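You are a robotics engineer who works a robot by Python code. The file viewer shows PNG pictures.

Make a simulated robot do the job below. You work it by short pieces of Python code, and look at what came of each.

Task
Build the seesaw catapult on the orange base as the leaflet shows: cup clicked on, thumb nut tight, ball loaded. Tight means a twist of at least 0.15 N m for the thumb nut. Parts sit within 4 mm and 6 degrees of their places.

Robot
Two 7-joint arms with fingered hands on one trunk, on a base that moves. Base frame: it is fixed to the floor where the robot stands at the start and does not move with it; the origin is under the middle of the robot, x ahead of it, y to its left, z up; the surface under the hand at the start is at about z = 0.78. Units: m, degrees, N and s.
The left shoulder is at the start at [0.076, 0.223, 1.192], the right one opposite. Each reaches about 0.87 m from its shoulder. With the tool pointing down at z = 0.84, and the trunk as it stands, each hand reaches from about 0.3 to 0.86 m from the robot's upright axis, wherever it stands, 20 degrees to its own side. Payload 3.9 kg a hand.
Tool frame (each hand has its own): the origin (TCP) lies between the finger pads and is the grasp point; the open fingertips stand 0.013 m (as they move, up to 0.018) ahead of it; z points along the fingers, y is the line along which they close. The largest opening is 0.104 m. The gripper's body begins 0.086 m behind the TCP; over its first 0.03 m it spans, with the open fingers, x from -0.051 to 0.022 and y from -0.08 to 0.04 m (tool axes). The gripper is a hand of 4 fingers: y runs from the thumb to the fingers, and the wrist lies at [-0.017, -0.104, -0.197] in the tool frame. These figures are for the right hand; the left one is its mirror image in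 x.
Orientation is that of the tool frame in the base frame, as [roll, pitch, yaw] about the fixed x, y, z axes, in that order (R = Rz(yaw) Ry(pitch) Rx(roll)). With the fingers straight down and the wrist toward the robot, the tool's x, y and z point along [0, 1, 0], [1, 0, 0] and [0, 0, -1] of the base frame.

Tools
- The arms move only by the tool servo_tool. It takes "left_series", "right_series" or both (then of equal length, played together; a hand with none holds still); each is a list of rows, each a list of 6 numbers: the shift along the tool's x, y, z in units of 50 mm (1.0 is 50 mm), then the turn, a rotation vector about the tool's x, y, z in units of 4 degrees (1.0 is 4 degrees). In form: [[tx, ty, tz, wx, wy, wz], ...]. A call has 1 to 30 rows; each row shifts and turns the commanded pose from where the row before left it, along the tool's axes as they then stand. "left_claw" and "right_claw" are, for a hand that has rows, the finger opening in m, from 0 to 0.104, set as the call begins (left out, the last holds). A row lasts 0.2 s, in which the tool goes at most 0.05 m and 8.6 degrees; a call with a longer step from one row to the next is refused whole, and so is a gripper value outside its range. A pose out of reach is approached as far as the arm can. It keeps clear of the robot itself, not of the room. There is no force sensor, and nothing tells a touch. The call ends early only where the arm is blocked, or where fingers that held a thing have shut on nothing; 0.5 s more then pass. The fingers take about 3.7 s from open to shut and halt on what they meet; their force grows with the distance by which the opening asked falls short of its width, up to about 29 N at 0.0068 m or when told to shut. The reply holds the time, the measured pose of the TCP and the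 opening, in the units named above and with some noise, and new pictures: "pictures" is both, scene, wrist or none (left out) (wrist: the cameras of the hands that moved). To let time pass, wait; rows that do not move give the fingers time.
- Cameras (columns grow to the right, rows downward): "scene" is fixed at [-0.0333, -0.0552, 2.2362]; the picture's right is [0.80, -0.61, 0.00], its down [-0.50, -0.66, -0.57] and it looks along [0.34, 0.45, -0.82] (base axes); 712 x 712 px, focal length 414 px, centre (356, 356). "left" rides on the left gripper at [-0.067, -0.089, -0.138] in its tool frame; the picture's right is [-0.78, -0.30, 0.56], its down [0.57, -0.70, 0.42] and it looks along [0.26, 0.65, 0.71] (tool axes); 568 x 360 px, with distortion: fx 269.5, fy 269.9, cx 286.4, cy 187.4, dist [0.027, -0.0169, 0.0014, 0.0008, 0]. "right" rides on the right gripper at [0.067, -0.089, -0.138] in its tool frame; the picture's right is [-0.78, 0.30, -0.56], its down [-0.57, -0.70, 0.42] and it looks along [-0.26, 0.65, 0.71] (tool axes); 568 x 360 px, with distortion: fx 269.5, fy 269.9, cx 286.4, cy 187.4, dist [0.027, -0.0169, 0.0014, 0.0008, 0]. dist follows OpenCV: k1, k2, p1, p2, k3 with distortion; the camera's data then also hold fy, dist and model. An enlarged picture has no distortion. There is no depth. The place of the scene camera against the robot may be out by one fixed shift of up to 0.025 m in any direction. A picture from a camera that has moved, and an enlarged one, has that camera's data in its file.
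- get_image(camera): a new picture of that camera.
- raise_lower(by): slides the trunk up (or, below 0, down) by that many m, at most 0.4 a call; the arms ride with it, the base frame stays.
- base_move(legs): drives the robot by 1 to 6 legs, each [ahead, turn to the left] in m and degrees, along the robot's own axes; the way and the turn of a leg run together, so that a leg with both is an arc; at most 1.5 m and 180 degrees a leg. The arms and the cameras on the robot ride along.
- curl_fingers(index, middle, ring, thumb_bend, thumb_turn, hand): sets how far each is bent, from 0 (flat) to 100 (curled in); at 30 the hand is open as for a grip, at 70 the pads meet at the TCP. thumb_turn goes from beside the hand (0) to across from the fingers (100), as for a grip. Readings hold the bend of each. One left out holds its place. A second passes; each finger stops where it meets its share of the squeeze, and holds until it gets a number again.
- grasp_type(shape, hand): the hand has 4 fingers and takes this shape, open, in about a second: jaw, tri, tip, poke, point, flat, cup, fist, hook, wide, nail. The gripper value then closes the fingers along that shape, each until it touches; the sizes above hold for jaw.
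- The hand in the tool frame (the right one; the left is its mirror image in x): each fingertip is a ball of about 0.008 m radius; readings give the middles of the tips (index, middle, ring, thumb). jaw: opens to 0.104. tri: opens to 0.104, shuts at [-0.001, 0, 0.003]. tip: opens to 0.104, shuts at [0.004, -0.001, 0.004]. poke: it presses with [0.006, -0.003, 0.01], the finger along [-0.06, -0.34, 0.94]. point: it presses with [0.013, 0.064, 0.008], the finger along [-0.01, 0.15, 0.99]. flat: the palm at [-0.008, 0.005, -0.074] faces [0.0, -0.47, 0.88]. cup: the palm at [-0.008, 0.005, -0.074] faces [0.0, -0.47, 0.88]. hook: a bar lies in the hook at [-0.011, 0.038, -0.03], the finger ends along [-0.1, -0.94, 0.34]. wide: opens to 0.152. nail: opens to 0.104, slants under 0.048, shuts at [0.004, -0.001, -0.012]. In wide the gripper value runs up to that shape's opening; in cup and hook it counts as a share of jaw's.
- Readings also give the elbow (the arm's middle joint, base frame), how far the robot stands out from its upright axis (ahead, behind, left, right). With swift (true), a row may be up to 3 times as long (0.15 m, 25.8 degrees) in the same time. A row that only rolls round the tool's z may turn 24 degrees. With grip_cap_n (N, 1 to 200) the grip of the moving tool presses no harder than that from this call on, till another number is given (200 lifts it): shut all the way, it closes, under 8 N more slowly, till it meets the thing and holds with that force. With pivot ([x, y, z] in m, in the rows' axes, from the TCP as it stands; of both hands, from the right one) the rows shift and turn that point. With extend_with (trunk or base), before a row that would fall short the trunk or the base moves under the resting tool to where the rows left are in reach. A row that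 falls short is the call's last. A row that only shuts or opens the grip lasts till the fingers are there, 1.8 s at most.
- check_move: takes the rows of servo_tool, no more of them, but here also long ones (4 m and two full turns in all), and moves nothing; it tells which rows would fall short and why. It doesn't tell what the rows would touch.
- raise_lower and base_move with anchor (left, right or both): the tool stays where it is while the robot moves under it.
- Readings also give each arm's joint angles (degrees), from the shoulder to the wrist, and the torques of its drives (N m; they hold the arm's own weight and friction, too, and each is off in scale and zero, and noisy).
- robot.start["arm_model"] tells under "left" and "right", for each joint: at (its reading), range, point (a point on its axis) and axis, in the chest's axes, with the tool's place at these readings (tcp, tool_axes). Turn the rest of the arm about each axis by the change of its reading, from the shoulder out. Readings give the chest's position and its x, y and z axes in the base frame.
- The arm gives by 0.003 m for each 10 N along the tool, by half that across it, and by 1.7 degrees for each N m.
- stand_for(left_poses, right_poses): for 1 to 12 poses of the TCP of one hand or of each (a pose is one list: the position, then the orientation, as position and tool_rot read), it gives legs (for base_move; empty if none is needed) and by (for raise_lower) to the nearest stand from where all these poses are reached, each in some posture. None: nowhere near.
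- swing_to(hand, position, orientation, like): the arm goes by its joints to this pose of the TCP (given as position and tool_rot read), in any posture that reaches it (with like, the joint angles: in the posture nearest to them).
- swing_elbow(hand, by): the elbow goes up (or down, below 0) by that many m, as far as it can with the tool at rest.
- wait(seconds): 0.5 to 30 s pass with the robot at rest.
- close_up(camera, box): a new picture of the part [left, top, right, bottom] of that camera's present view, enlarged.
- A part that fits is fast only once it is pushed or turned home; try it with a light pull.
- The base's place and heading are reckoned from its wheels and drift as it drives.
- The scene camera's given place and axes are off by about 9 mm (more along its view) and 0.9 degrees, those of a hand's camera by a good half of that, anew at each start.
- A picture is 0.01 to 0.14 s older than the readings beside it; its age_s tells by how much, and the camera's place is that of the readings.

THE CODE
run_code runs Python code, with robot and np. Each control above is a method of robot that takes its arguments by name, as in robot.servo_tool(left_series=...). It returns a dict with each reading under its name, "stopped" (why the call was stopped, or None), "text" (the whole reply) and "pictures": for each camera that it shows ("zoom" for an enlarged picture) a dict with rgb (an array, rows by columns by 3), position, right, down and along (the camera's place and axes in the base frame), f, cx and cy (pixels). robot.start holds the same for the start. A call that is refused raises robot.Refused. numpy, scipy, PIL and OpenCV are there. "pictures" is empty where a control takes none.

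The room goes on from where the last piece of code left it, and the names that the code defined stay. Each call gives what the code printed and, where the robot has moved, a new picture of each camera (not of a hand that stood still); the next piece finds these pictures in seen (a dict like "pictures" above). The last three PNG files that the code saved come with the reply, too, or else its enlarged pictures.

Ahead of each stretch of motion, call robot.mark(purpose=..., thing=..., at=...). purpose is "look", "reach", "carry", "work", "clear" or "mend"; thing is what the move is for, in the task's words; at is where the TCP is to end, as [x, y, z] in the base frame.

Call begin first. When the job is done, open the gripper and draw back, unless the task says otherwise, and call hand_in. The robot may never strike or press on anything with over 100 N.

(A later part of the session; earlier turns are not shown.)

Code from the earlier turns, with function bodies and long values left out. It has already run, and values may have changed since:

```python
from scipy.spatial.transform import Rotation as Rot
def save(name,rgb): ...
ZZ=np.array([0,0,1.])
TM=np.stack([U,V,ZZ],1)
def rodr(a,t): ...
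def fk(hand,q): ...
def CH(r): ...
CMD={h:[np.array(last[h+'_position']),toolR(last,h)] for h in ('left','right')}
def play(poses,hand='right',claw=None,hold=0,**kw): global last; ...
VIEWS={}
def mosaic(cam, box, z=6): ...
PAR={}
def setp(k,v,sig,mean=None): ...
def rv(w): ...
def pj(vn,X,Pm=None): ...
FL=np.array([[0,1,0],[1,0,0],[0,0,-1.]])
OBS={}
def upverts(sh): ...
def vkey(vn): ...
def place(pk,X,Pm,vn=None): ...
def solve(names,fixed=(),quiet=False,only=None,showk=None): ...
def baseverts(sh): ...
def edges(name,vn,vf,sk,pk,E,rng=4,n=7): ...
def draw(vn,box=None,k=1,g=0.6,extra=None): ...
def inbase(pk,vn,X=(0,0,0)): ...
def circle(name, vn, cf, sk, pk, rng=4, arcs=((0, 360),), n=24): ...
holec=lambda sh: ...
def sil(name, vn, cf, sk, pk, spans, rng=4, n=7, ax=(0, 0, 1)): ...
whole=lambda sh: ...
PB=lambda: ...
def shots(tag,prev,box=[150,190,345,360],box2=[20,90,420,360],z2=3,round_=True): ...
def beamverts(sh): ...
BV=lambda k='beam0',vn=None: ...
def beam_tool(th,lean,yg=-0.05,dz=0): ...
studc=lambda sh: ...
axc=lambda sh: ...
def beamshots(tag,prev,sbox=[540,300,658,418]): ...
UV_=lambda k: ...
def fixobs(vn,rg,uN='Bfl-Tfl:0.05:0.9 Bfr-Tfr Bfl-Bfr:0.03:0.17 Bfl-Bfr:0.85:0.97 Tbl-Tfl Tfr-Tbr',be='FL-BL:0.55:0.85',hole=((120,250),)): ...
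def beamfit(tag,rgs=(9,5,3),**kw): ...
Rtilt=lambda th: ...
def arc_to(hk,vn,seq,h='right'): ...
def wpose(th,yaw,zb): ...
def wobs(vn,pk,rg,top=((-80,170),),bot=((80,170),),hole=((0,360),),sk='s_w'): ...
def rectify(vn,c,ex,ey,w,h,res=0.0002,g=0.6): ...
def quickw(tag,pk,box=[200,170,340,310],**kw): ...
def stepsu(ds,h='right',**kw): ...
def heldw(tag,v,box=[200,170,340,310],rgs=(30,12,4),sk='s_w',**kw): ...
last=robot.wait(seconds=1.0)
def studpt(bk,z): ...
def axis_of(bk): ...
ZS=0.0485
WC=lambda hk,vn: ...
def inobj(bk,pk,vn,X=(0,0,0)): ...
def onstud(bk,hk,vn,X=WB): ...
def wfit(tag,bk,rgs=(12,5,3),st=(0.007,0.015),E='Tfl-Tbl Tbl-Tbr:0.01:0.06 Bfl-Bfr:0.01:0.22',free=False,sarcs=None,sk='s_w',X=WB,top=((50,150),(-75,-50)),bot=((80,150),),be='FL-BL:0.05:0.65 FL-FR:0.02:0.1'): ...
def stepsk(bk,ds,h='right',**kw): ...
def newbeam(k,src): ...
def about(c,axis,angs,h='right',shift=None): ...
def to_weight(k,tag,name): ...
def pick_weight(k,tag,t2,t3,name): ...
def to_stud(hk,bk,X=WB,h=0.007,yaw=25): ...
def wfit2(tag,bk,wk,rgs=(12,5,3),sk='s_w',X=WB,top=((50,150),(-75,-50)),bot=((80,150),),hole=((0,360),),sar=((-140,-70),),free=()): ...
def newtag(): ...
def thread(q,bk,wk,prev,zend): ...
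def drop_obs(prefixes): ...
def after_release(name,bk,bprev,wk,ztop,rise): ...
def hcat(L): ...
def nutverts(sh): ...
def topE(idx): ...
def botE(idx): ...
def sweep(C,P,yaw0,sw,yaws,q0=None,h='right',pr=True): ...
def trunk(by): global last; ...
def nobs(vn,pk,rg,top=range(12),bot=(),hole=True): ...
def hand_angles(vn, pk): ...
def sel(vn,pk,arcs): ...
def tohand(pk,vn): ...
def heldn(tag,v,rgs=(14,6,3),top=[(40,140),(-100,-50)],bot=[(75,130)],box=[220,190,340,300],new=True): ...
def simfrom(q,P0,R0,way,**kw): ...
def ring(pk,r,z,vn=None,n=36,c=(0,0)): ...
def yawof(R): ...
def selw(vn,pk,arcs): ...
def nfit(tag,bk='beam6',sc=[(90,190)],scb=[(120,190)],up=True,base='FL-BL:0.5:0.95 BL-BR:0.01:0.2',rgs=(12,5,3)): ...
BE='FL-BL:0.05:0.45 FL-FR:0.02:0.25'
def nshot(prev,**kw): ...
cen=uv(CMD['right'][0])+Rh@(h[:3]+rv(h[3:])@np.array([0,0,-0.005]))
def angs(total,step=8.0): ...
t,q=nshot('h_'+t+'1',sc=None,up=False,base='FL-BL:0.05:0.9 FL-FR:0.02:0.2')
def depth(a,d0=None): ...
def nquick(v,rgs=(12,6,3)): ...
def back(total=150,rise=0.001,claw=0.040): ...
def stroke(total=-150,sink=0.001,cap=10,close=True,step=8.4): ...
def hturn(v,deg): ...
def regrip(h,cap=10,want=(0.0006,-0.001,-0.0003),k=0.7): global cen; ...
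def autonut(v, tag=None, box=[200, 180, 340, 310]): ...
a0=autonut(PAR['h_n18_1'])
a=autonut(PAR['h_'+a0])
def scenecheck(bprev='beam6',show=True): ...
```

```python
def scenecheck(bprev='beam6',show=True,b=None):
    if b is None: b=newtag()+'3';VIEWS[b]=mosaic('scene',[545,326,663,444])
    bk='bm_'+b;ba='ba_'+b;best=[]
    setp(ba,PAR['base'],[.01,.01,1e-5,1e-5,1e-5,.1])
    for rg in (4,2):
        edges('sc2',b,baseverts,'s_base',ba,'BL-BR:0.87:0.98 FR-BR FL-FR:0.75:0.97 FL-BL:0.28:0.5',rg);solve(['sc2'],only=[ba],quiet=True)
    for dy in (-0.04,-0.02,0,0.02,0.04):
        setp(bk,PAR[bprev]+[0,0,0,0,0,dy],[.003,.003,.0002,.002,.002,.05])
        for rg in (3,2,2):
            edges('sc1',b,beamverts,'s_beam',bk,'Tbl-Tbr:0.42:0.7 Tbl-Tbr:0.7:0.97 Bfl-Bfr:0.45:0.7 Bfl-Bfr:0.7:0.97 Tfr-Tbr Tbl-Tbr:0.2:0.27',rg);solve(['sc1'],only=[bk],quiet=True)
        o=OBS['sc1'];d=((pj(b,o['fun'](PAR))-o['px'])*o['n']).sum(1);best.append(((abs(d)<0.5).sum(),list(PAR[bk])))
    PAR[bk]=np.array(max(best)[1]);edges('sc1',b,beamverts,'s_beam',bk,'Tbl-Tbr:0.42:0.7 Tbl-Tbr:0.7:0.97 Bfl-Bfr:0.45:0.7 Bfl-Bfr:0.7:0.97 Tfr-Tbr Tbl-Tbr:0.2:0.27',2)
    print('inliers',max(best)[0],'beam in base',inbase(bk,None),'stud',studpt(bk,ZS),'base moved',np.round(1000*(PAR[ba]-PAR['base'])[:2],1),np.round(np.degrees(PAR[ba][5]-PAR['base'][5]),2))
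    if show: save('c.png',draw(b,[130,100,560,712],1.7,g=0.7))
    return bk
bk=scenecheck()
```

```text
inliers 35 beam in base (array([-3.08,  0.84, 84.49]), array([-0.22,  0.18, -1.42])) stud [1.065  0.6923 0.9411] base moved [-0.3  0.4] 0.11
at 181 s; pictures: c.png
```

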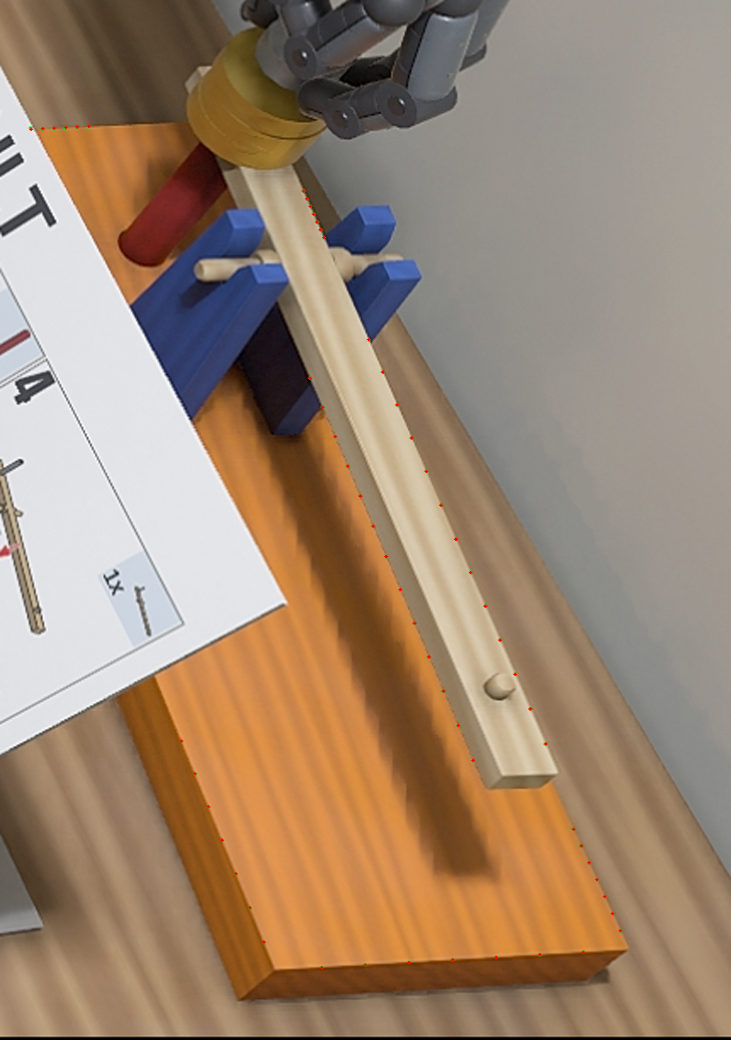

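```python
back(140,0.0005)
t=newtag();shots(t,None,box=[170,180,350,360]);a=autonut(PAR['h_n20_1'],tag=t+'1')
def beamfit(t,bprev,free_tilt=0.02):
    a,b,c=t+'1',t+'3',t+'2';bk='bm_'+t;s=t+'4';VIEWS[s]=mosaic('scene',[545,326,663,444]) if s not in VIEWS else VIEWS[s]
    setp(bk,PAR[bprev],[.003,.002,.0005,free_tilt,.004,.05],mean=PAR['beam6'])
    for rg in (16,8,3):
        N=['be_'+c,'uN_'+a,'uF_'+a,'bme_'+a,'bms_'+s,'bma_'+a]
        edges(N[0],c,baseverts,'s_base','base',BE,min(rg,7));edges(N[1],a,upverts,'s_up','upN','Bfl-Tfl Tfl-Tbl Tbl-Ibl',min(rg,8));edges(N[2],a,upverts,'s_up','upF','Tfl-Tbl Tbl-Ibl',min(rg,8))
        edges(N[3],a,beamverts,'s_beam',bk,'Tbl-Tbr:0.19:0.3 Bfl-Bfr:0.16:0.24 Tfl-Bfl',rg)
        edges(N[4],s,beamverts,'s_beam',bk,'Tbl-Tbr:0.42:0.7 Tbl-Tbr:0.7:0.97 Bfl-Bfr:0.45:0.7 Bfl-Bfr:0.7:0.97 Tfr-Tbr Tbl-Tbr:0.2:0.27',min(rg,4))
        sil(N[5],a,axc,'s_beam',bk,[(1,-0.036,-0.024),(-1,-0.036,-0.024),(1,0.024,0.035),(-1,0.024,0.035)],min(rg,8),n=5,ax=(1,0,0))
        solve(N,only=[bk,vkey(a)],quiet=rg>3)
    print('beam in base',inbase(bk,None),'stud',studpt(bk,ZS),'nut',place('h_'+a,[0,0,0],PAR,a) if 'h_'+a in PAR else '');save('b.png',draw(a,[0,250,900,1060],g=0.8));save('c.png',draw(s,[130,100,560,712],1.5,g=0.7));return bk
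bk=beamfit(t,bk)
```

```text
sim: n 20 min clear [0.046 0.061 0.52  0.051] err 0.0002 q [-12.  52.  42.  39.  86. -62. -73.] sw 52
t 186.8 stop None uv [1.0656 0.6918 0.9482] dev mm [ 0.1  0.1 -0.3] deg [-0.16 -0.05  0.06] open 0.039
  q [-12.3  51.1  42.7  40.1  84.7 -61.9 -72.7] sw 51 chest z 1.4415 clear [0.078 0.07  0.664] 0.139 tq [0.78, 17.08, 3.42, 6.01, -0.03, 0.21, 0.19]
  tips [[0.0091, 0.028, 0.004], [-0.0105, 0.0283, 0.0044], [-0.0295, -0.007, -0.0538], [0.0001, -0.027, 0.0033]]
  h_n24_1 [-0.0019 -0.0011 -0.0014 -0.0159  0.0515  0.685 ] +- [ 0.4  0.3  0.6  8.2 22.1 20.5]
  med res {'h_n24_1o_n24_1': 0.07, 'h_n24_1i_n24_1': 0.2, 'h_n24_1b_n24_1': 0.12}
obj [[1.0657 0.6897 0.9468]]
flat angle 39.2
n24_1 stud tip below nut top mm 5.89
  bm_n24_ [ 1.0585  0.6303  0.8925  0.0159  0.0037 -0.1014] +- [0.2 0.1 0.3 2.1 4.  1.4]
  v_r186.8 [-0.0001  0.0008  0.0002  0.0016  0.0009  0.003 ] +- [0.3 0.2 0.3 0.9 1.1 1. ]
  med res {'be_n24_2': 0.55, 'uN_n24_1': 0.34, 'uF_n24_1': 0.53, 'bme_n24_1': 0.11, 'bms_n24_4': 0.1, 'bma_n24_1': 0.72}
beam in base (array([-1.27,  0.5 , 84.09]), array([0.92, 0.24, 0.29])) stud [1.0649 0.691  0.9419] nut [[1.0653 0.691  0.947 ]]
at 187 s; pictures: scene, right, a.png, b.png, c.png
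```

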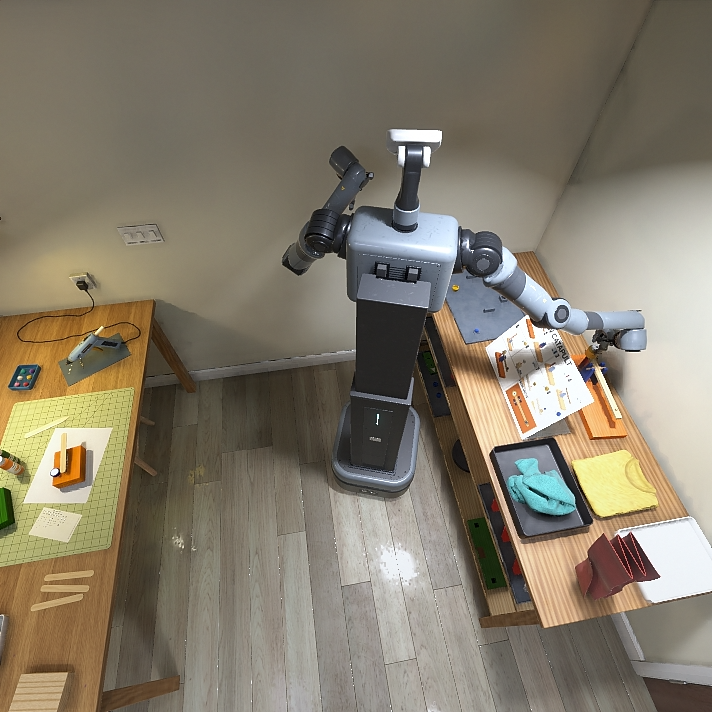

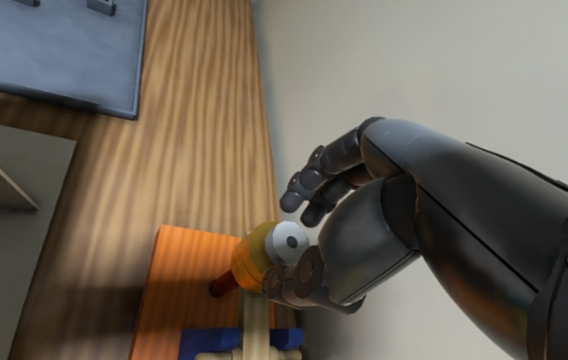

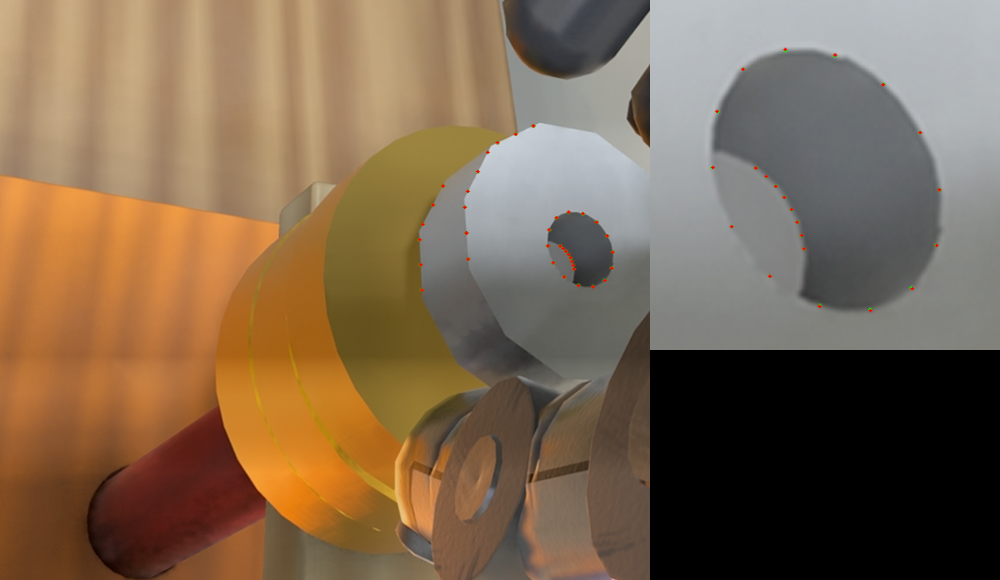

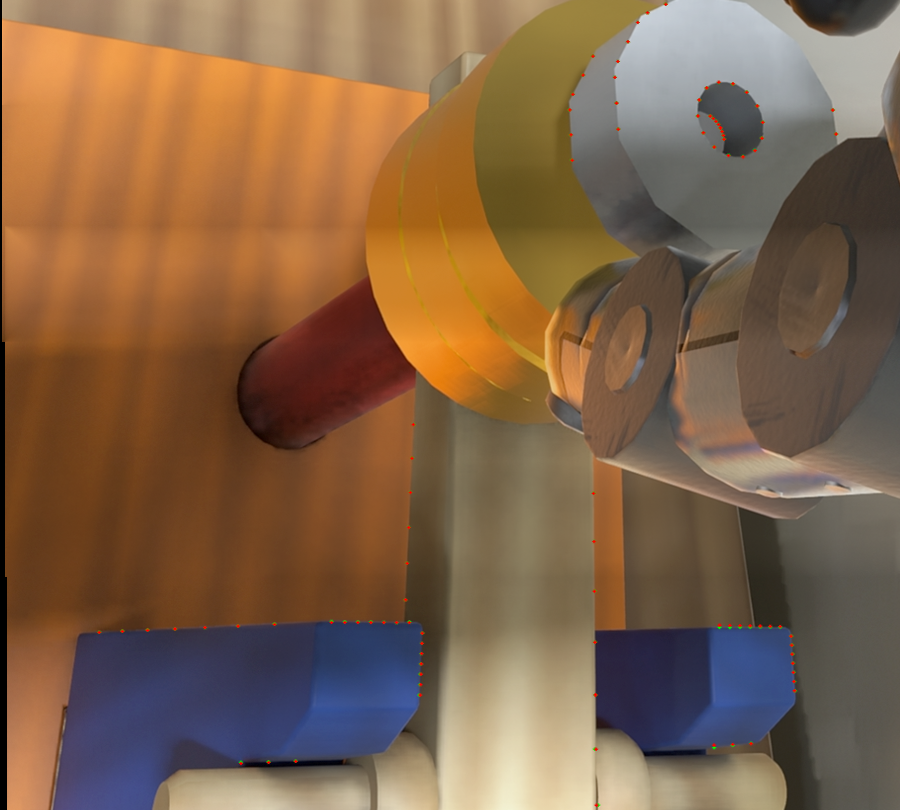

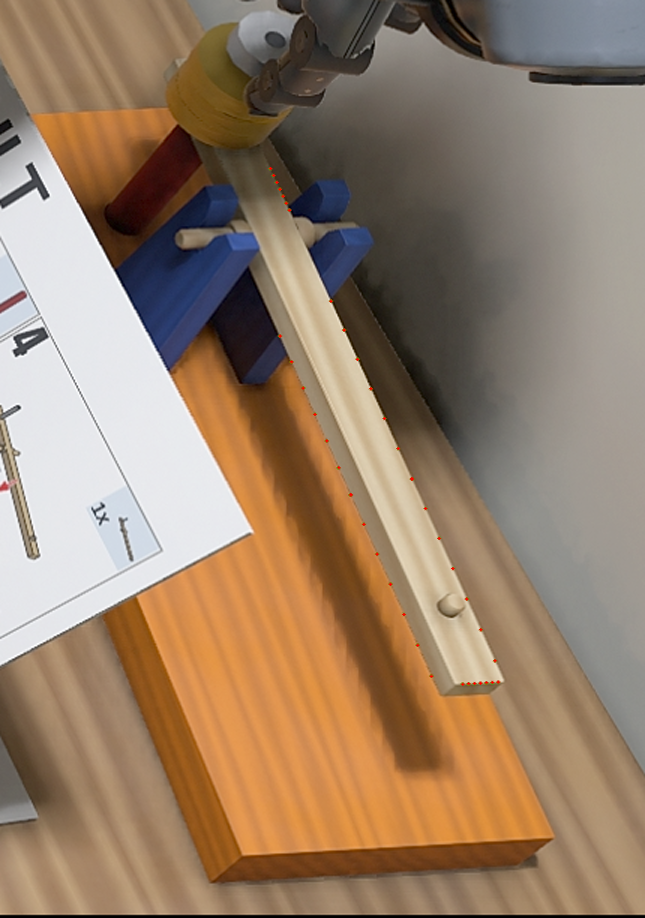

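```python
regrip(PAR['h_'+a],k=0.3,want=(0.0003,-0.0015,-0.001))
a0=autonut(PAR['h_'+a]);d0=PAR['s_d'][0]
stroke(-140,close=False)
a=autonut(PAR['h_'+a0]);adv=1000*(d0-PAR['s_d'][0]);print('advance',adv)
def cycle(cap=10):
    global a
    back(140,0.0005);a=autonut(PAR['h_'+a])
    regrip(PAR['h_'+a],cap=cap,k=0.3,want=(0.0003,-0.0015,-0.0012));a0=autonut(PAR['h_'+a]);d0=PAR['s_d'][0]
    stroke(-140,close=False);a=autonut(PAR['h_'+a0]);adv=1000*(d0-PAR['s_d'][0]);print('advance',adv);return adv
if adv>0.4: adv=cycle()
bk=scenecheck()
```

```text
shift [-0.4 -0.5 -0.4] open 0.0227
  h_n25_1 [-0.0038  0.0006  0.0026 -0.0119  0.0683  0.6471] +- [ 0.7  0.4  1.1 17.5 36.2 34.2]
  med res {'h_n25_1o_n25_1': 0.28, 'h_n25_1i_n25_1': 0.86, 'h_n25_1b_n25_1': 0.18}
obj [[1.0629 0.6884 0.9496]]
flat angle 37.1
n25_1 stud tip below nut top mm 4.72
sim: n 18 min clear [0.041 0.061 0.521 0.048] err 0.0001 q [ 13.  32.  52.  42. -31. -78. 102.] sw 0
t 193.1 stop None uv [1.0659 0.6921 0.9482] dev mm [-0.2  0.7  1.1] deg [ 0.07  0.14 -0.11] open 0.0226
  q [ 13.2  31.1  53.4  42.3 -32.  -77.6 101.1] sw -2 chest z 1.4415 clear [0.066 0.061 0.52 ] 0.070 tq [6.61, 15.52, -0.87, 8.23, -1.62, -0.05, 0.13]
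  tips [[0.0086, 0.0203, 0.003], [-0.0109, 0.0182, 0.004], [-0.029, -0.0037, -0.0644], [-0.0002, -0.0191, 0.0025]]
  h_n26_1 [ 0.0016 -0.0013 -0.0011 -0.0133  0.018   0.7125] +- [ 0.4  0.3  0.6  8.4 22.  21. ]
  med res {'h_n26_1o_n26_1': 0.11, 'h_n26_1i_n26_1': 0.35, 'h_n26_1b_n26_1': 0.23}
obj [[1.0651 0.6903 0.9472]]
flat angle 40.8
n26_1 stud tip below nut top mm 5.48
advance -0.7590670992850805
inliers 13 beam in base (array([-2.06, -0.74, 84.49]), array([-0.21,  0.18,  2.13])) stud [1.0621 0.691  0.9411] base moved [-0.4  0.4] 0.11
at 193 s; pictures: scene, right, a.png, c.png
```

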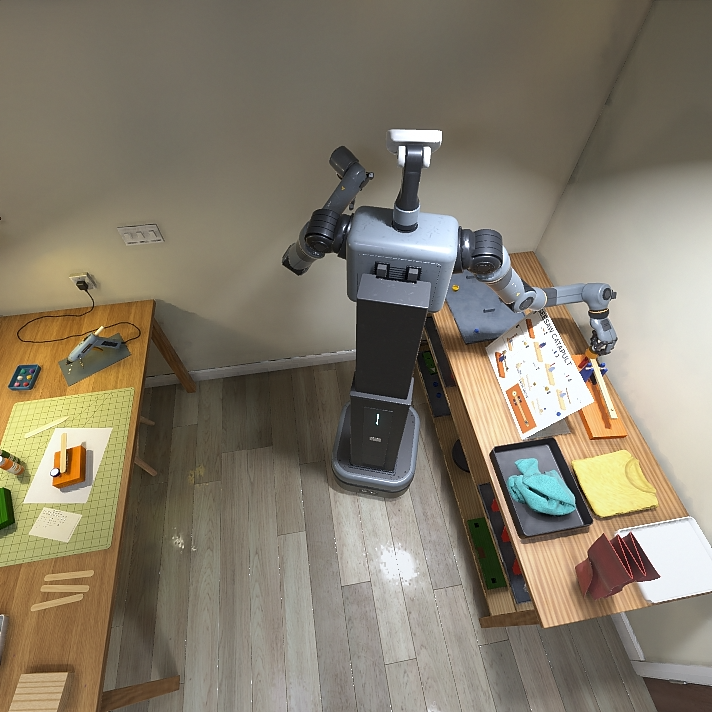

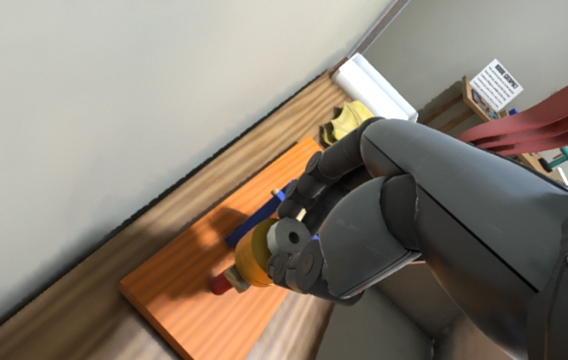

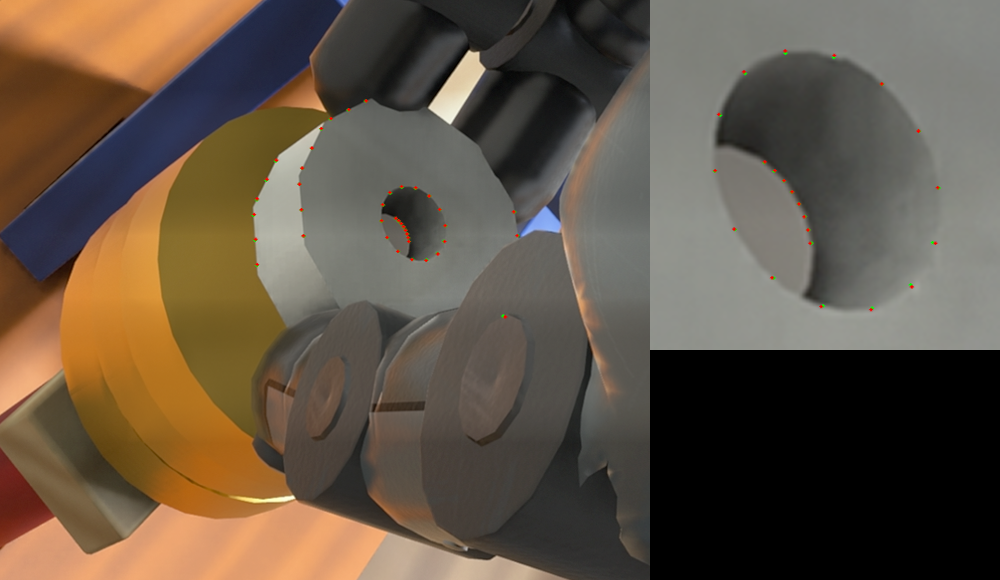

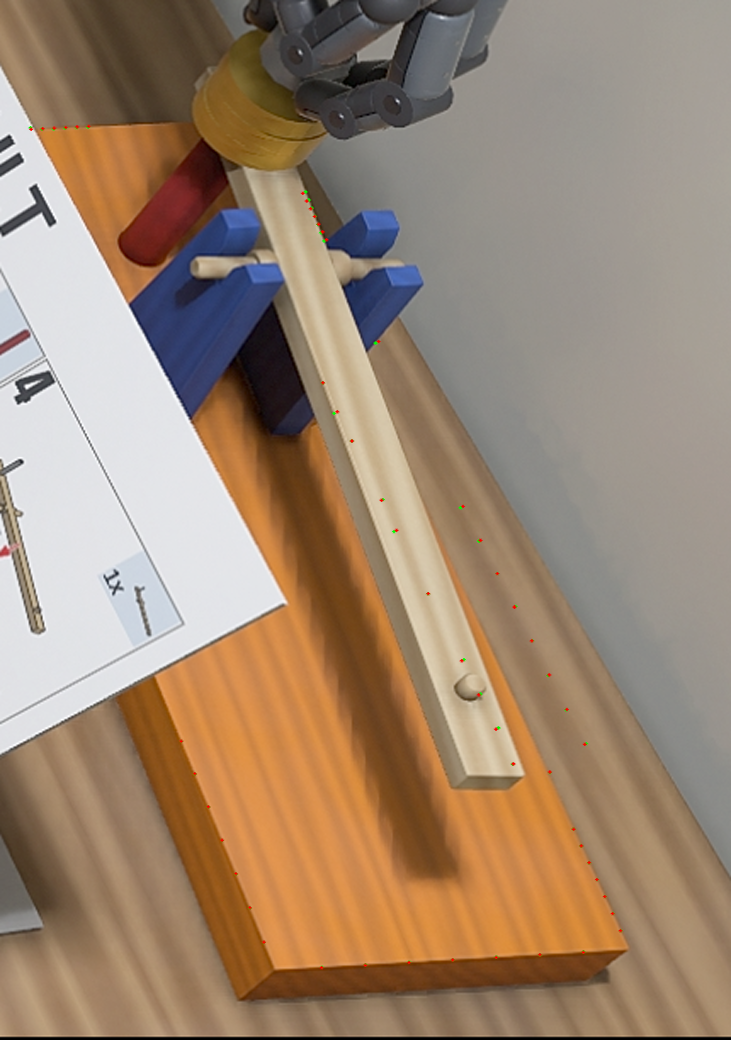

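```python
heldn('n25_1',PAR['h_n24_1']+[0.0005,0,0.0003,0,0,0],rgs=(12,6,3),new=False,top=[(70,140),(-100,-50)]);depth('n25_1',0.0059)
back(140,0.0005)
t=newtag();shots(t,None,box=[170,180,350,360]);PAR['s_d'][0]=0.0054;a=autonut(PAR['h_n24_1'],tag=t+'1')
save('b.png',draw(a,[0,150,1000,1060],g=0.8))
VIEWS[t+'4']=mosaic('scene',[545,326,663,444]);save('c.png',draw(t+'4',[130,100,560,712],1.7,g=0.7))
```

```text
h_n25_1 [-0.0028 -0.0002  0.0006 -0.0215  0.0388  0.6538] +- [ 1.9  1.2  3.2 35.7 55.3 36.2]
  med res {'h_n25_1o_n25_1': 0.48, 'h_n25_1i_n25_1': 0.02, 'h_n25_1b_n25_1': 0.33}
obj [[1.0641 0.689  0.9475]]
n25_1 stud tip below nut top mm 4.46
sim: n 20 min clear [0.044 0.061 0.521 0.049] err 0.0002 q [-13.  52.  40.  40.  88. -61. -73.] sw 55
t 198.9 stop None uv [1.0642 0.692  0.9488] dev mm [-1.   0.8  1.2] deg [-0.18  0.05  0.19] open 0.04
  q [-12.6  51.4  41.8  40.2  85.8 -61.4 -72.5] sw 52 chest z 1.4415 clear [0.079 0.07  0.665] 0.139 tq [1.38, 17.57, 3.65, 5.61, -0.01, 0.09, 0.17]
  tips [[0.0092, 0.0276, 0.0042], [-0.0115, 0.0279, 0.0041], [-0.0302, -0.0069, -0.0545], [0.0, -0.0288, 0.0031]]
  h_n28_1 [-0.0009 -0.0029 -0.0021 -0.0163  0.0485  0.9241] +- [ 0.4  0.3  0.6  8.1 22.  21.2]
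  med res {'h_n28_1o_n28_1': 0.09, 'h_n28_1i_n28_1': 0.22, 'h_n28_1b_n28_1': 0.19}
obj [[1.0663 0.69   0.9466]]
flat angle 52.9
n28_1 stud tip below nut top mm 5.47
at 199 s; pictures: scene, right, a.png, b.png, c.png
```

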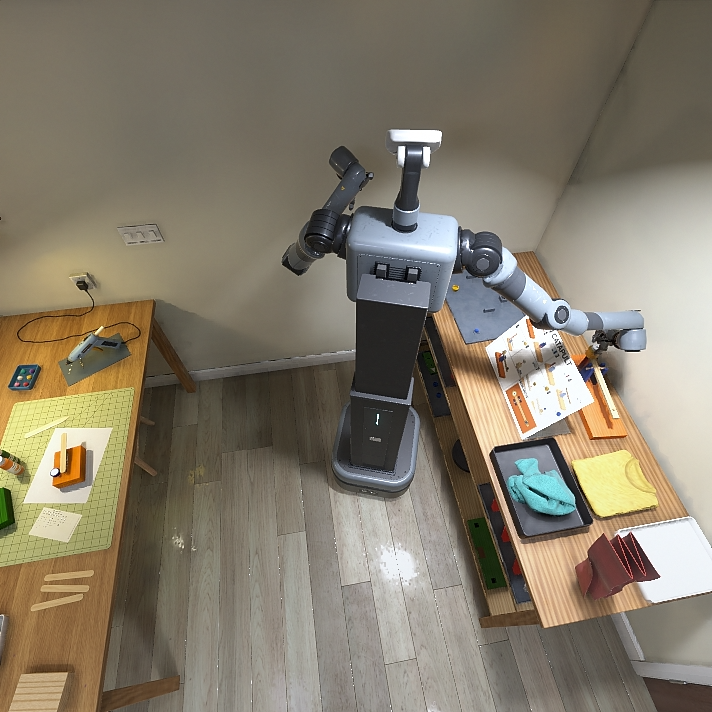

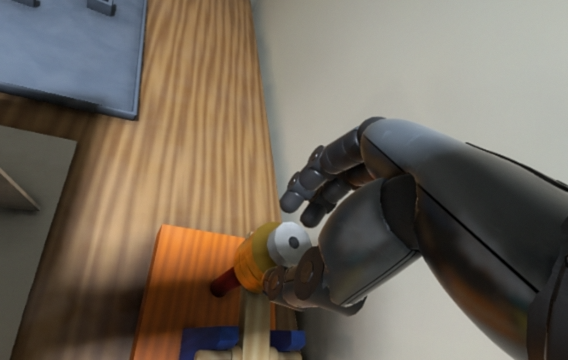

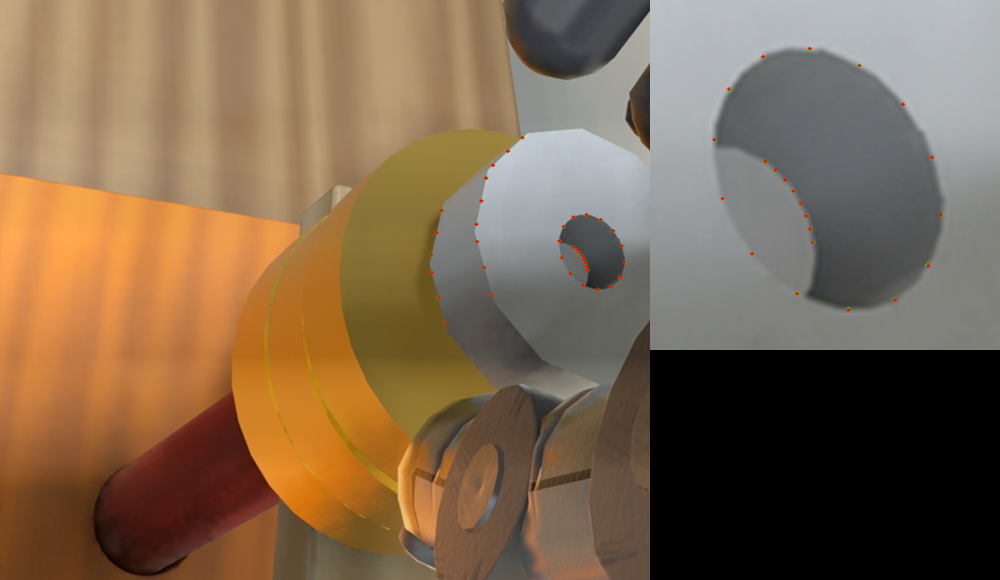

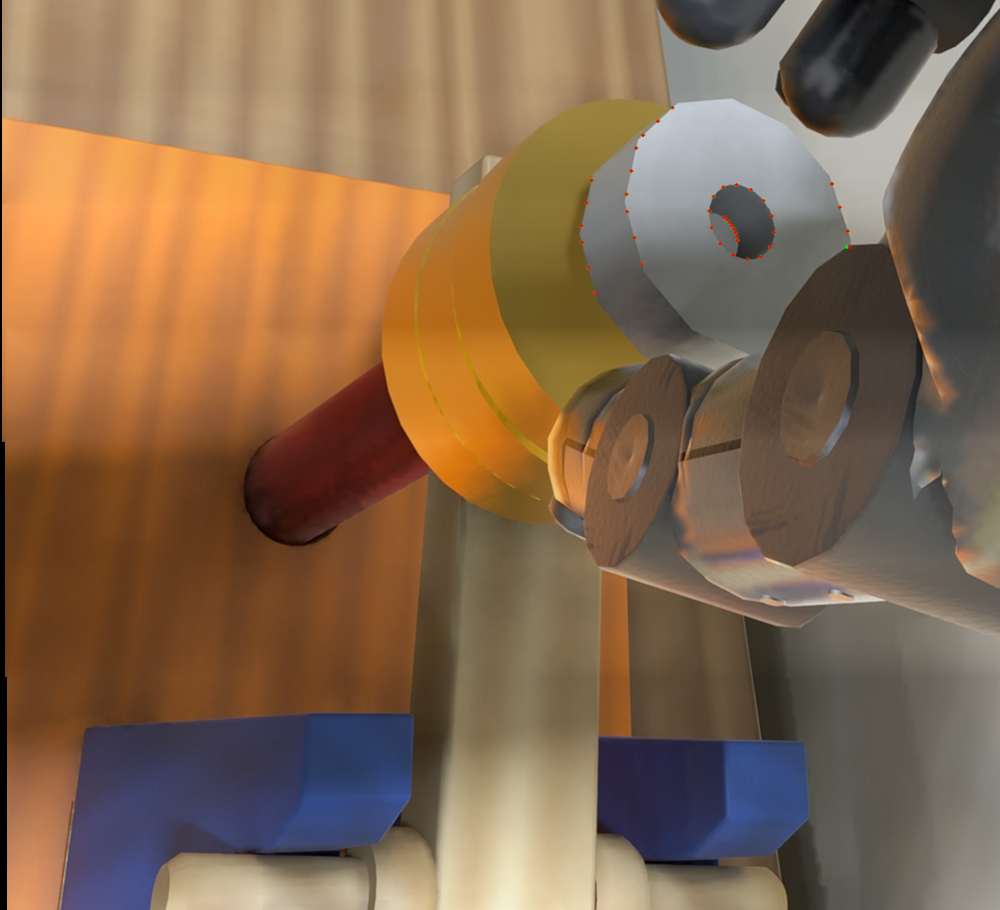

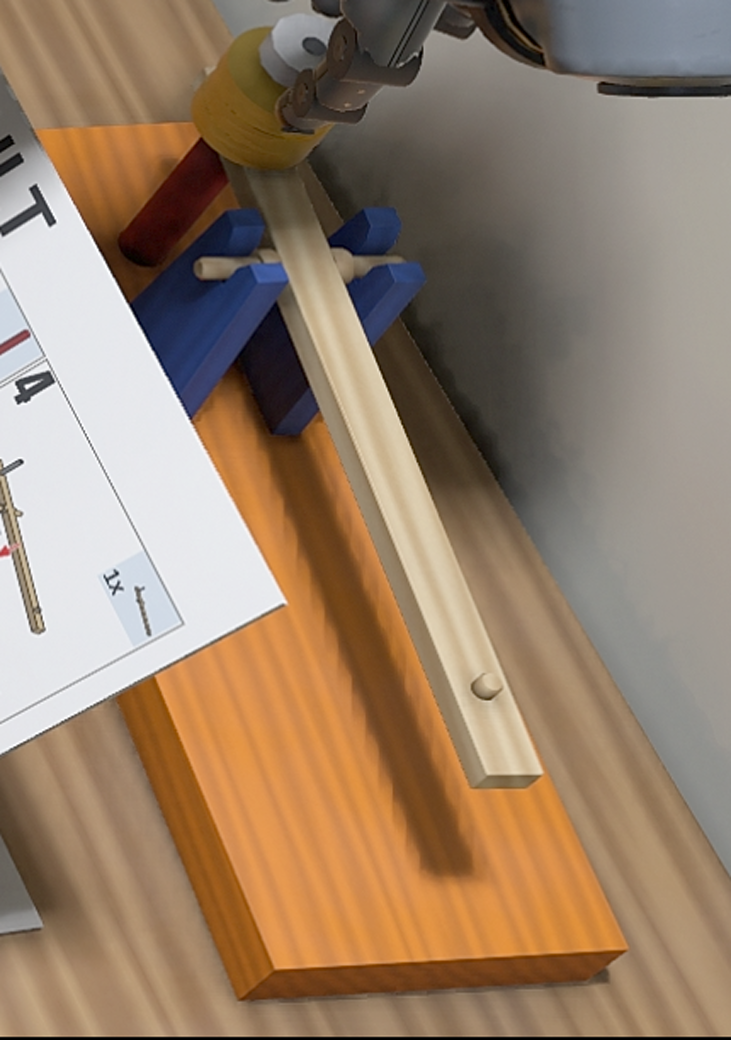

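```python
def fine(a,d0):
    hk='h_'+a;v=PAR[hk];y=Rot.from_rotvec(v[3:]).as_euler('XYZ')[2]
    Rh=TM.T@CMD['right'][1]@FL;n=Rh.T@np.array([0.003,0,1.]);Rt=rv(np.cross(ZZ,n))
    setp(hk,np.r_[v[:3],Rot.from_matrix(Rt@rodr(ZZ,y)).as_rotvec()],[.01,.01,.01,1e-4,1e-4,.1])
    for rg in (4,2):
        N=nobs(a,hk,rg,top=sel(a,hk,[(-95,170)]),bot=sel(a,hk,[(75,160)]));circle(N[1],a,whole,'s_n',hk,rg,n=64);solve(N,only=[hk],quiet=True)
    depth(a,d0);print(np.round(1000*PAR[hk][:3],2),'flat %.1f'%np.degrees(PAR[hk][5]))
for a_,d_ in (('n19_1',0.0064),('n24_1',0.0059),('n28_1',0.0055)): fine(a_,d_)
print({k:np.round(v,4) for k,v in upverts(PAR['s_up']).items()})
ex=np.vstack([place(k,np.array(list(upverts(PAR['s_up']).values())),PAR) for k in ('upN','upF')])
edges('be_'+t+'2',t+'2',baseverts,'s_base','base',BE,7);edges('uN_'+a,a,upverts,'s_up','upN','Bfl-Bfr:0.03:0.17',8);circle('bh_'+a,a,holec,'s_base','base',8,arcs=((120,250),));solve(['be_'+t+'2','bh_'+a],only=[vkey(a)])
save('b.png',draw(a,[0,550,1000,1060],g=0.7,extra=ex));save('c.png',draw(t+'4',[170,180,420,400],4,g=0.6,extra=ex))
save('a.png',hcat([draw(k,[560,200,880,480],1.3,g=1.0) for k in ('n19_1','n24_1','n28_1')]))
```

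```text
n19_1 stud tip below nut top mm 6.44
[-0.21 -2.28  1.07] flat 55.2
n24_1 stud tip below nut top mm 5.97
[-1.68 -1.2  -1.63] flat 39.5
n28_1 stud tip below nut top mm 5.46
[-0.81 -2.94 -2.2 ] flat 53.1
{'Bfl': array([-0.0058,  0.0247,  0.    ]), 'Tfl': array([-0.0058,  0.0159,  0.0998]), 'Ifl': array([-0.0058,  0.0081,  0.0998]), 'Ffl': array([-0.0058,  0.0049,  0.0928]), 'Nfl': array([-0.0058,  0.0049,  0.08  ]), 'Ufl': array([-0.0058,  0.0152,  0.    ]), 'Efl': array([-0.0058,  0.0152, -0.0176]), 'Bfr': array([-0.0058, -0.0247,  0.    ]), 'Tfr': array([-0.0058, -0.0159,  0.0998]), 'Ifr': array([-0.0058, -0.0081,  0.0998]), 'Ffr': array([-0.0058, -0.0049,  0.0928]), 'Nfr': array([-0.0058, -0.0049,  0.08  ]), 'Ufr': array([-0.0058, -0.0152,  0.    ]), 'Efr': array([-0.0058, -0.0152, -0.0176]), 'Bbl': array([0.0058, 0.0247, 0.    ]), 'Tbl': array([0.0058, 0.0159, 0.0998]), 'Ibl': array([0.0058, 0.0081, 0.0998]), 'Fbl': array([0.0058, 0.0049, 0.0928]), 'Nbl': array([0.0058, 0.0049, 0.08  ]), 'Ubl': array([0.0058, 0.0152, 0.    ]), 'Ebl': array([ 0.0058,  0.0152, -0.0176]), 'Bbr': array([ 0.0058, -0.0247,  0.    ]), 'Tbr': array([ 0.0058, -0.0159,  0.0998]), 'Ibr': array([ 0.0058, -0.0081,  0.0998]), 'Fbr': array([ 0.0058, -0.0049,  0.0928]), 'Nbr': array([ 0.0058, -0.0049,  0.08  ]), 'Ubr': array([ 0.0058, -0.0152,  0.    ]), 'Ebr': array([ 0.0058, -0.0152, -0.0176])}
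  v_r198.9 [-0.0001  0.0004  0.0002  0.0008  0.0002 -0.0002] +- [0.4 0.4 0.5 1.3 1.3 1.4]
  med res {'be_n28_2': 0.34, 'bh_n28_1': 0.28}
at 199 s; pictures: b.png, c.png, a.png
```

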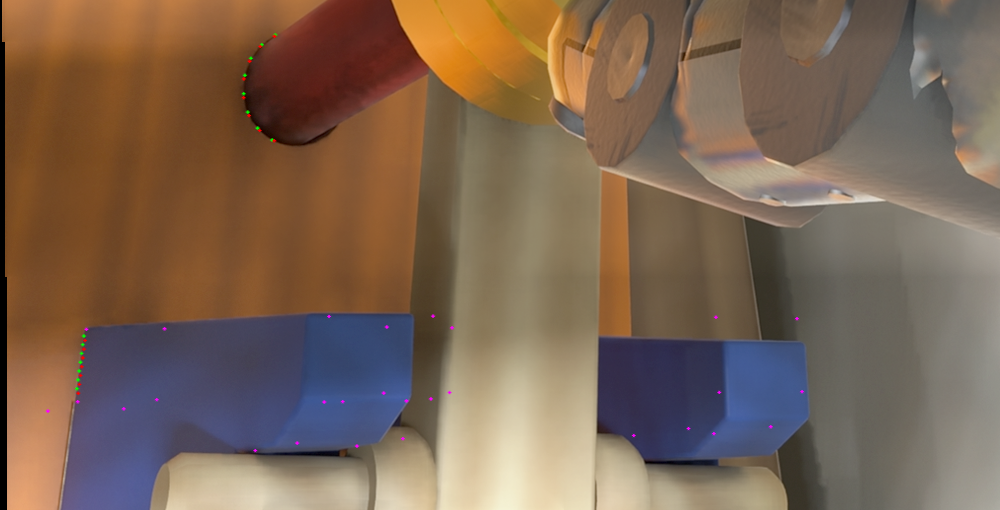

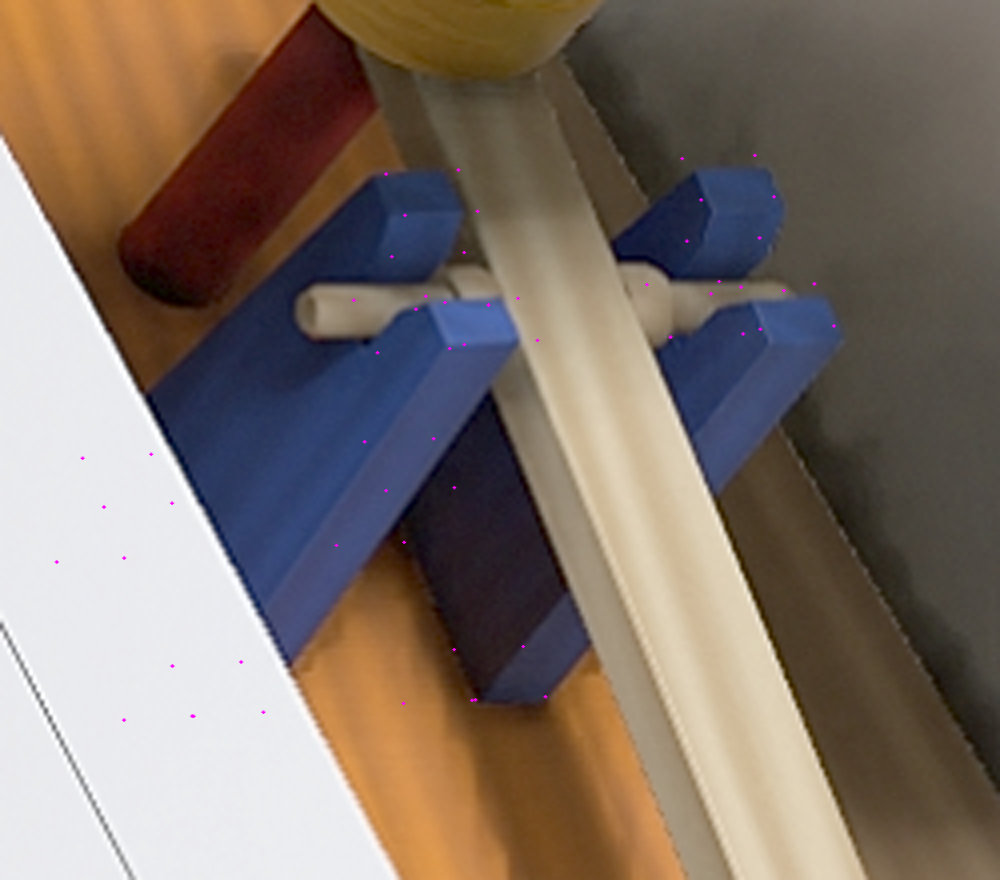

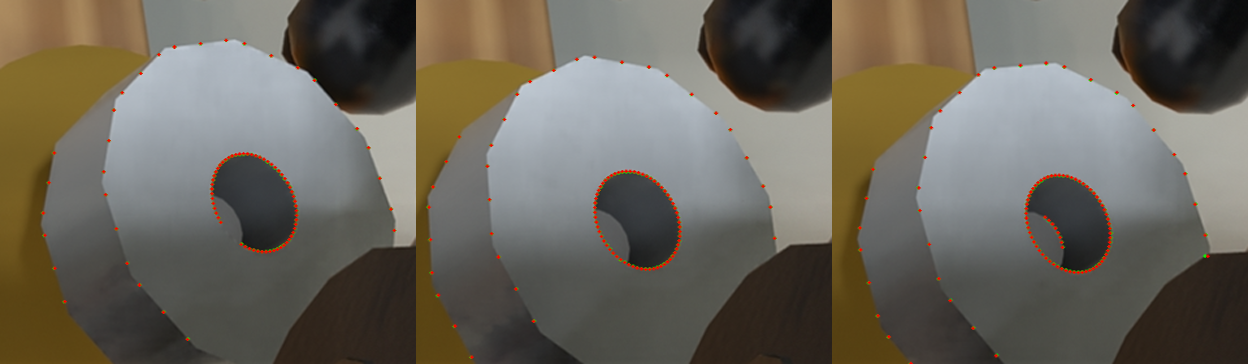

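```python
r1=robot.get_image(camera='left');r2=robot.get_image(camera='left');print([k for k in r1]);print(r1.get('right_joint torques'),r2.get('right_joint torques'),last['right_joint torques'])
r3=robot.check_move(right_series=[[0,0,0,0,0,0]]);print([k for k in r3]);print([k for k in last]);print(r1['text'])
```

```text
['stopped', 'text', 'taken', 'pictures']
None None [1.38, 17.57, 3.65, 5.61, -0.01, 0.09, 0.17]
['stopped', 'text', 'every row is in reach', 'right fingertips at the last pose, as now bent (base frame)', 'pictures']
['stopped', 'text', 'time', 'left_position', 'left_tool_rot', 'left_opening', 'left_shape', 'left_bend', 'left_fingertips', 'left_joint angles', 'left_joint torques', 'left_elbow', 'right_position', 'right_tool_rot', 'right_opening', 'right_shape', 'right_bend', 'right_fingertips', 'right_joint angles', 'right_joint torques', 'right_elbow', "right joints allow a turn about the tool's z of", 'trunk travel left (down, up)', 'robot x, y, heading', 'stands out', 'chest position', 'chest axes', 'pictures']
taken
at 199 s; pictures: scene
```

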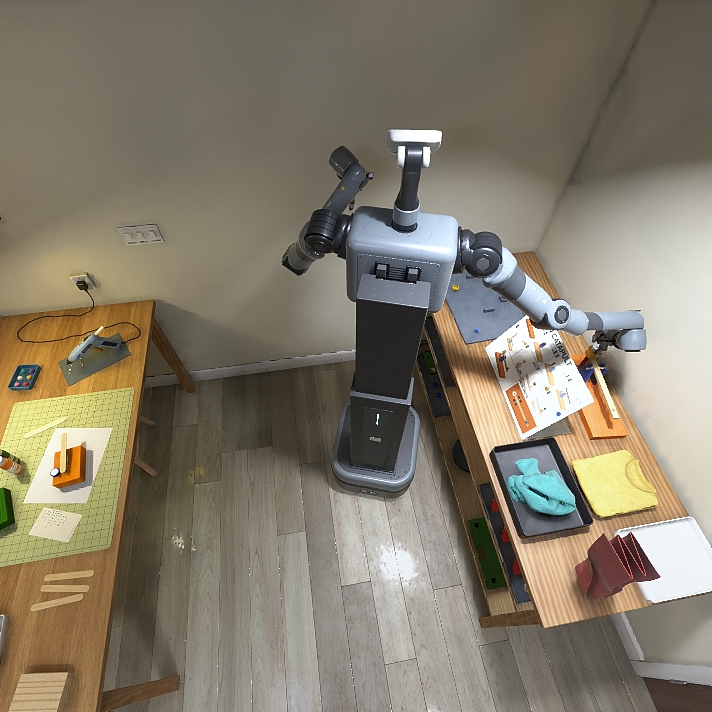

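```python
RD={v['read']['time']:v['read'] for v in VIEWS.values() if 'read' in v};print(len(RD))
def gfeat(q,j):
    p,R,pts,axs=fk('right',np.array(q));V=[axs[k] for k in range(j+1,7)]+[np.cross(axs[k],axs[k+1]) for k in range(j,6)]+[R[:,0],np.cross(axs[6],R[:,0])]
    return np.array([1]+[axs[j]@np.cross(v,ZZ) for v in V])
TS=sorted(RD);GW=[];GS=[];RES=[]
for j in range(7):
    A=np.array([gfeat(RD[t_]['right_joint angles'],j) for t_ in TS]);y=np.array([RD[t_]['right_joint torques'][j] for t_ in TS]);w=np.ones(len(y))
    for it in range(8):
        x=np.linalg.solve((A.T*w)@A+1e-3*np.eye(A.shape[1]),(A.T*w)@y);e=y-A@x;s=1.48*np.median(abs(e));w=1/(1+(e/(2.5*s))**2)
    GW.append(x);GS.append(s);RES.append(e);print(j+1,'sd %.3f'%s,np.round(x,2))
GS=np.array(GS)
def wrench(rs,pt=(-0.0015,0,0.005),pm=0.05):
    q=np.mean([r['right_joint angles'] for r in rs],0);e=np.mean([r['right_joint torques'] for r in rs],0)-np.array([gfeat(q,j)@GW[j] for j in range(7)])
    p,R,pts,axs=fk('right',q);p=p+R@np.array(pt);Rc=TM.T@CH(rs[0])[1];J=np.c_[np.cross(axs,p-pts)@Rc.T,axs@Rc.T]
    Hs=(J.T/GS**2)@J+np.diag(1/np.array([10,10,30,pm,pm,1.])**2);w=np.linalg.solve(Hs,(J.T/GS**2)@e)
    return w,np.sqrt(np.diag(np.linalg.inv(Hs))),e
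for t_ in TS:
    if t_>160: w,s,e=wrench([RD[t_]]);print(t_,np.round(w[:3],1),'twist cw %.2f'%-w[5],np.round(e,2))
print(np.round(s,2))
```

```text
81
1 sd 0.410 [-0.92 -0.23  8.13 -0.06  8.23  0.28  3.02  6.97  2.84 -0.39 -0.41  1.11
  2.28  0.05 -1.1 ]
2 sd 0.438 [ 1.26 12.79  0.51  5.18  0.73  1.26 -2.43 -1.59  0.36  0.93  1.84 -1.08
  1.27]
3 sd 0.310 [-0.62  0.9   7.93  0.32  3.42 -0.97 -1.28  0.21  1.53 -0.84 -2.14]
4 sd 0.362 [ 1.07  8.41  1.28 -0.79 -0.61  0.3  -1.17  0.1   1.46]
5 sd 0.104 [ 0.16  1.13  0.69  0.18 -0.13  0.18  0.2 ]
6 sd 0.106 [ 0.47 -0.62 -0.58  0.09  1.44]
7 sd 0.048 [-0.01  0.31  0.02]
161.4 [ 0.2 -0.6 -0.2] twist cw 0.02 [-0.74 -0.29 -0.03  0.34 -0.15  0.09 -0.01]
162.4 [-0.3  0.   0.6] twist cw -0.09 [ 0.23  0.55 -0.08 -0.33  0.05 -0.12 -0.06]
163.4 [-0.3 -0.   0.2] twist cw 0.09 [-0.41 -0.27  0.06  0.3   0.04  0.02  0.07]
164.2 [-0.1  0.4  0.5] twist cw -0.07 [ 0.33  0.2   0.09  0.25  0.09 -0.06 -0.04]
164.7 [0.1 0.4 0.3] twist cw 0.03 [ 0.36  0.33 -0.07  0.05  0.1   0.02  0.04]
165.5 [ 0.8  0.6 -0.7] twist cw -0.11 [ 0.75  0.25 -0.17 -0.18  0.07  0.07 -0.09]
166.0 [-0.3  0.5 -3.4] twist cw 0.05 [-0.48 -2.29 -0.63 -0.45 -0.06 -0.09  0.02]
168.1 [ 2.7  0.3 -6.1] twist cw 0.07 [ 0.03 -1.98 -0.79 -1.99  0.32 -0.21  0.03]
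170.7 [-0.1 -0.1 -2.4] twist cw 0.12 [-0.2  -0.27  0.57 -1.26  0.56 -0.14  0.03]
176.5 [ 0.4  0.  -0.2] twist cw 0.02 [ 0.33  0.24 -0.14 -0.01 -0.06  0.07  0.01]
177.4 [-0.1 -0.  -0.6] twist cw 0.03 [-0.16 -0.5  -0.1  -0.02 -0.06 -0.02  0.02]
181.3 [-1.1  0.6 -0.7] twist cw -0.07 [ 0.04 -0.18 -0.14 -0.65  0.4  -0.15 -0.12]
186.8 [-0.1 -0.4 -0.2] twist cw 0.04 [-0.61 -0.42  0.11  0.11 -0.07  0.03  0.01]
189.1 [0.  0.2 0.8] twist cw 0.07 [0.29 0.21 0.43 0.27 0.06 0.05 0.06]
193.1 [ 0.4 -0.4  1.9] twist cw -0.07 [ 0.11  2.29 -0.18  0.27 -0.24  0.04 -0.05]
198.9 [-0.4 -0.3  0.6] twist cw -0.02 [-0.01  0.07  0.25 -0.19 -0.05 -0.1  -0.01]
[0.55 0.44 0.84 0.05 0.05 0.06]
at 199 s; pictures: none, as the robot has not moved
```

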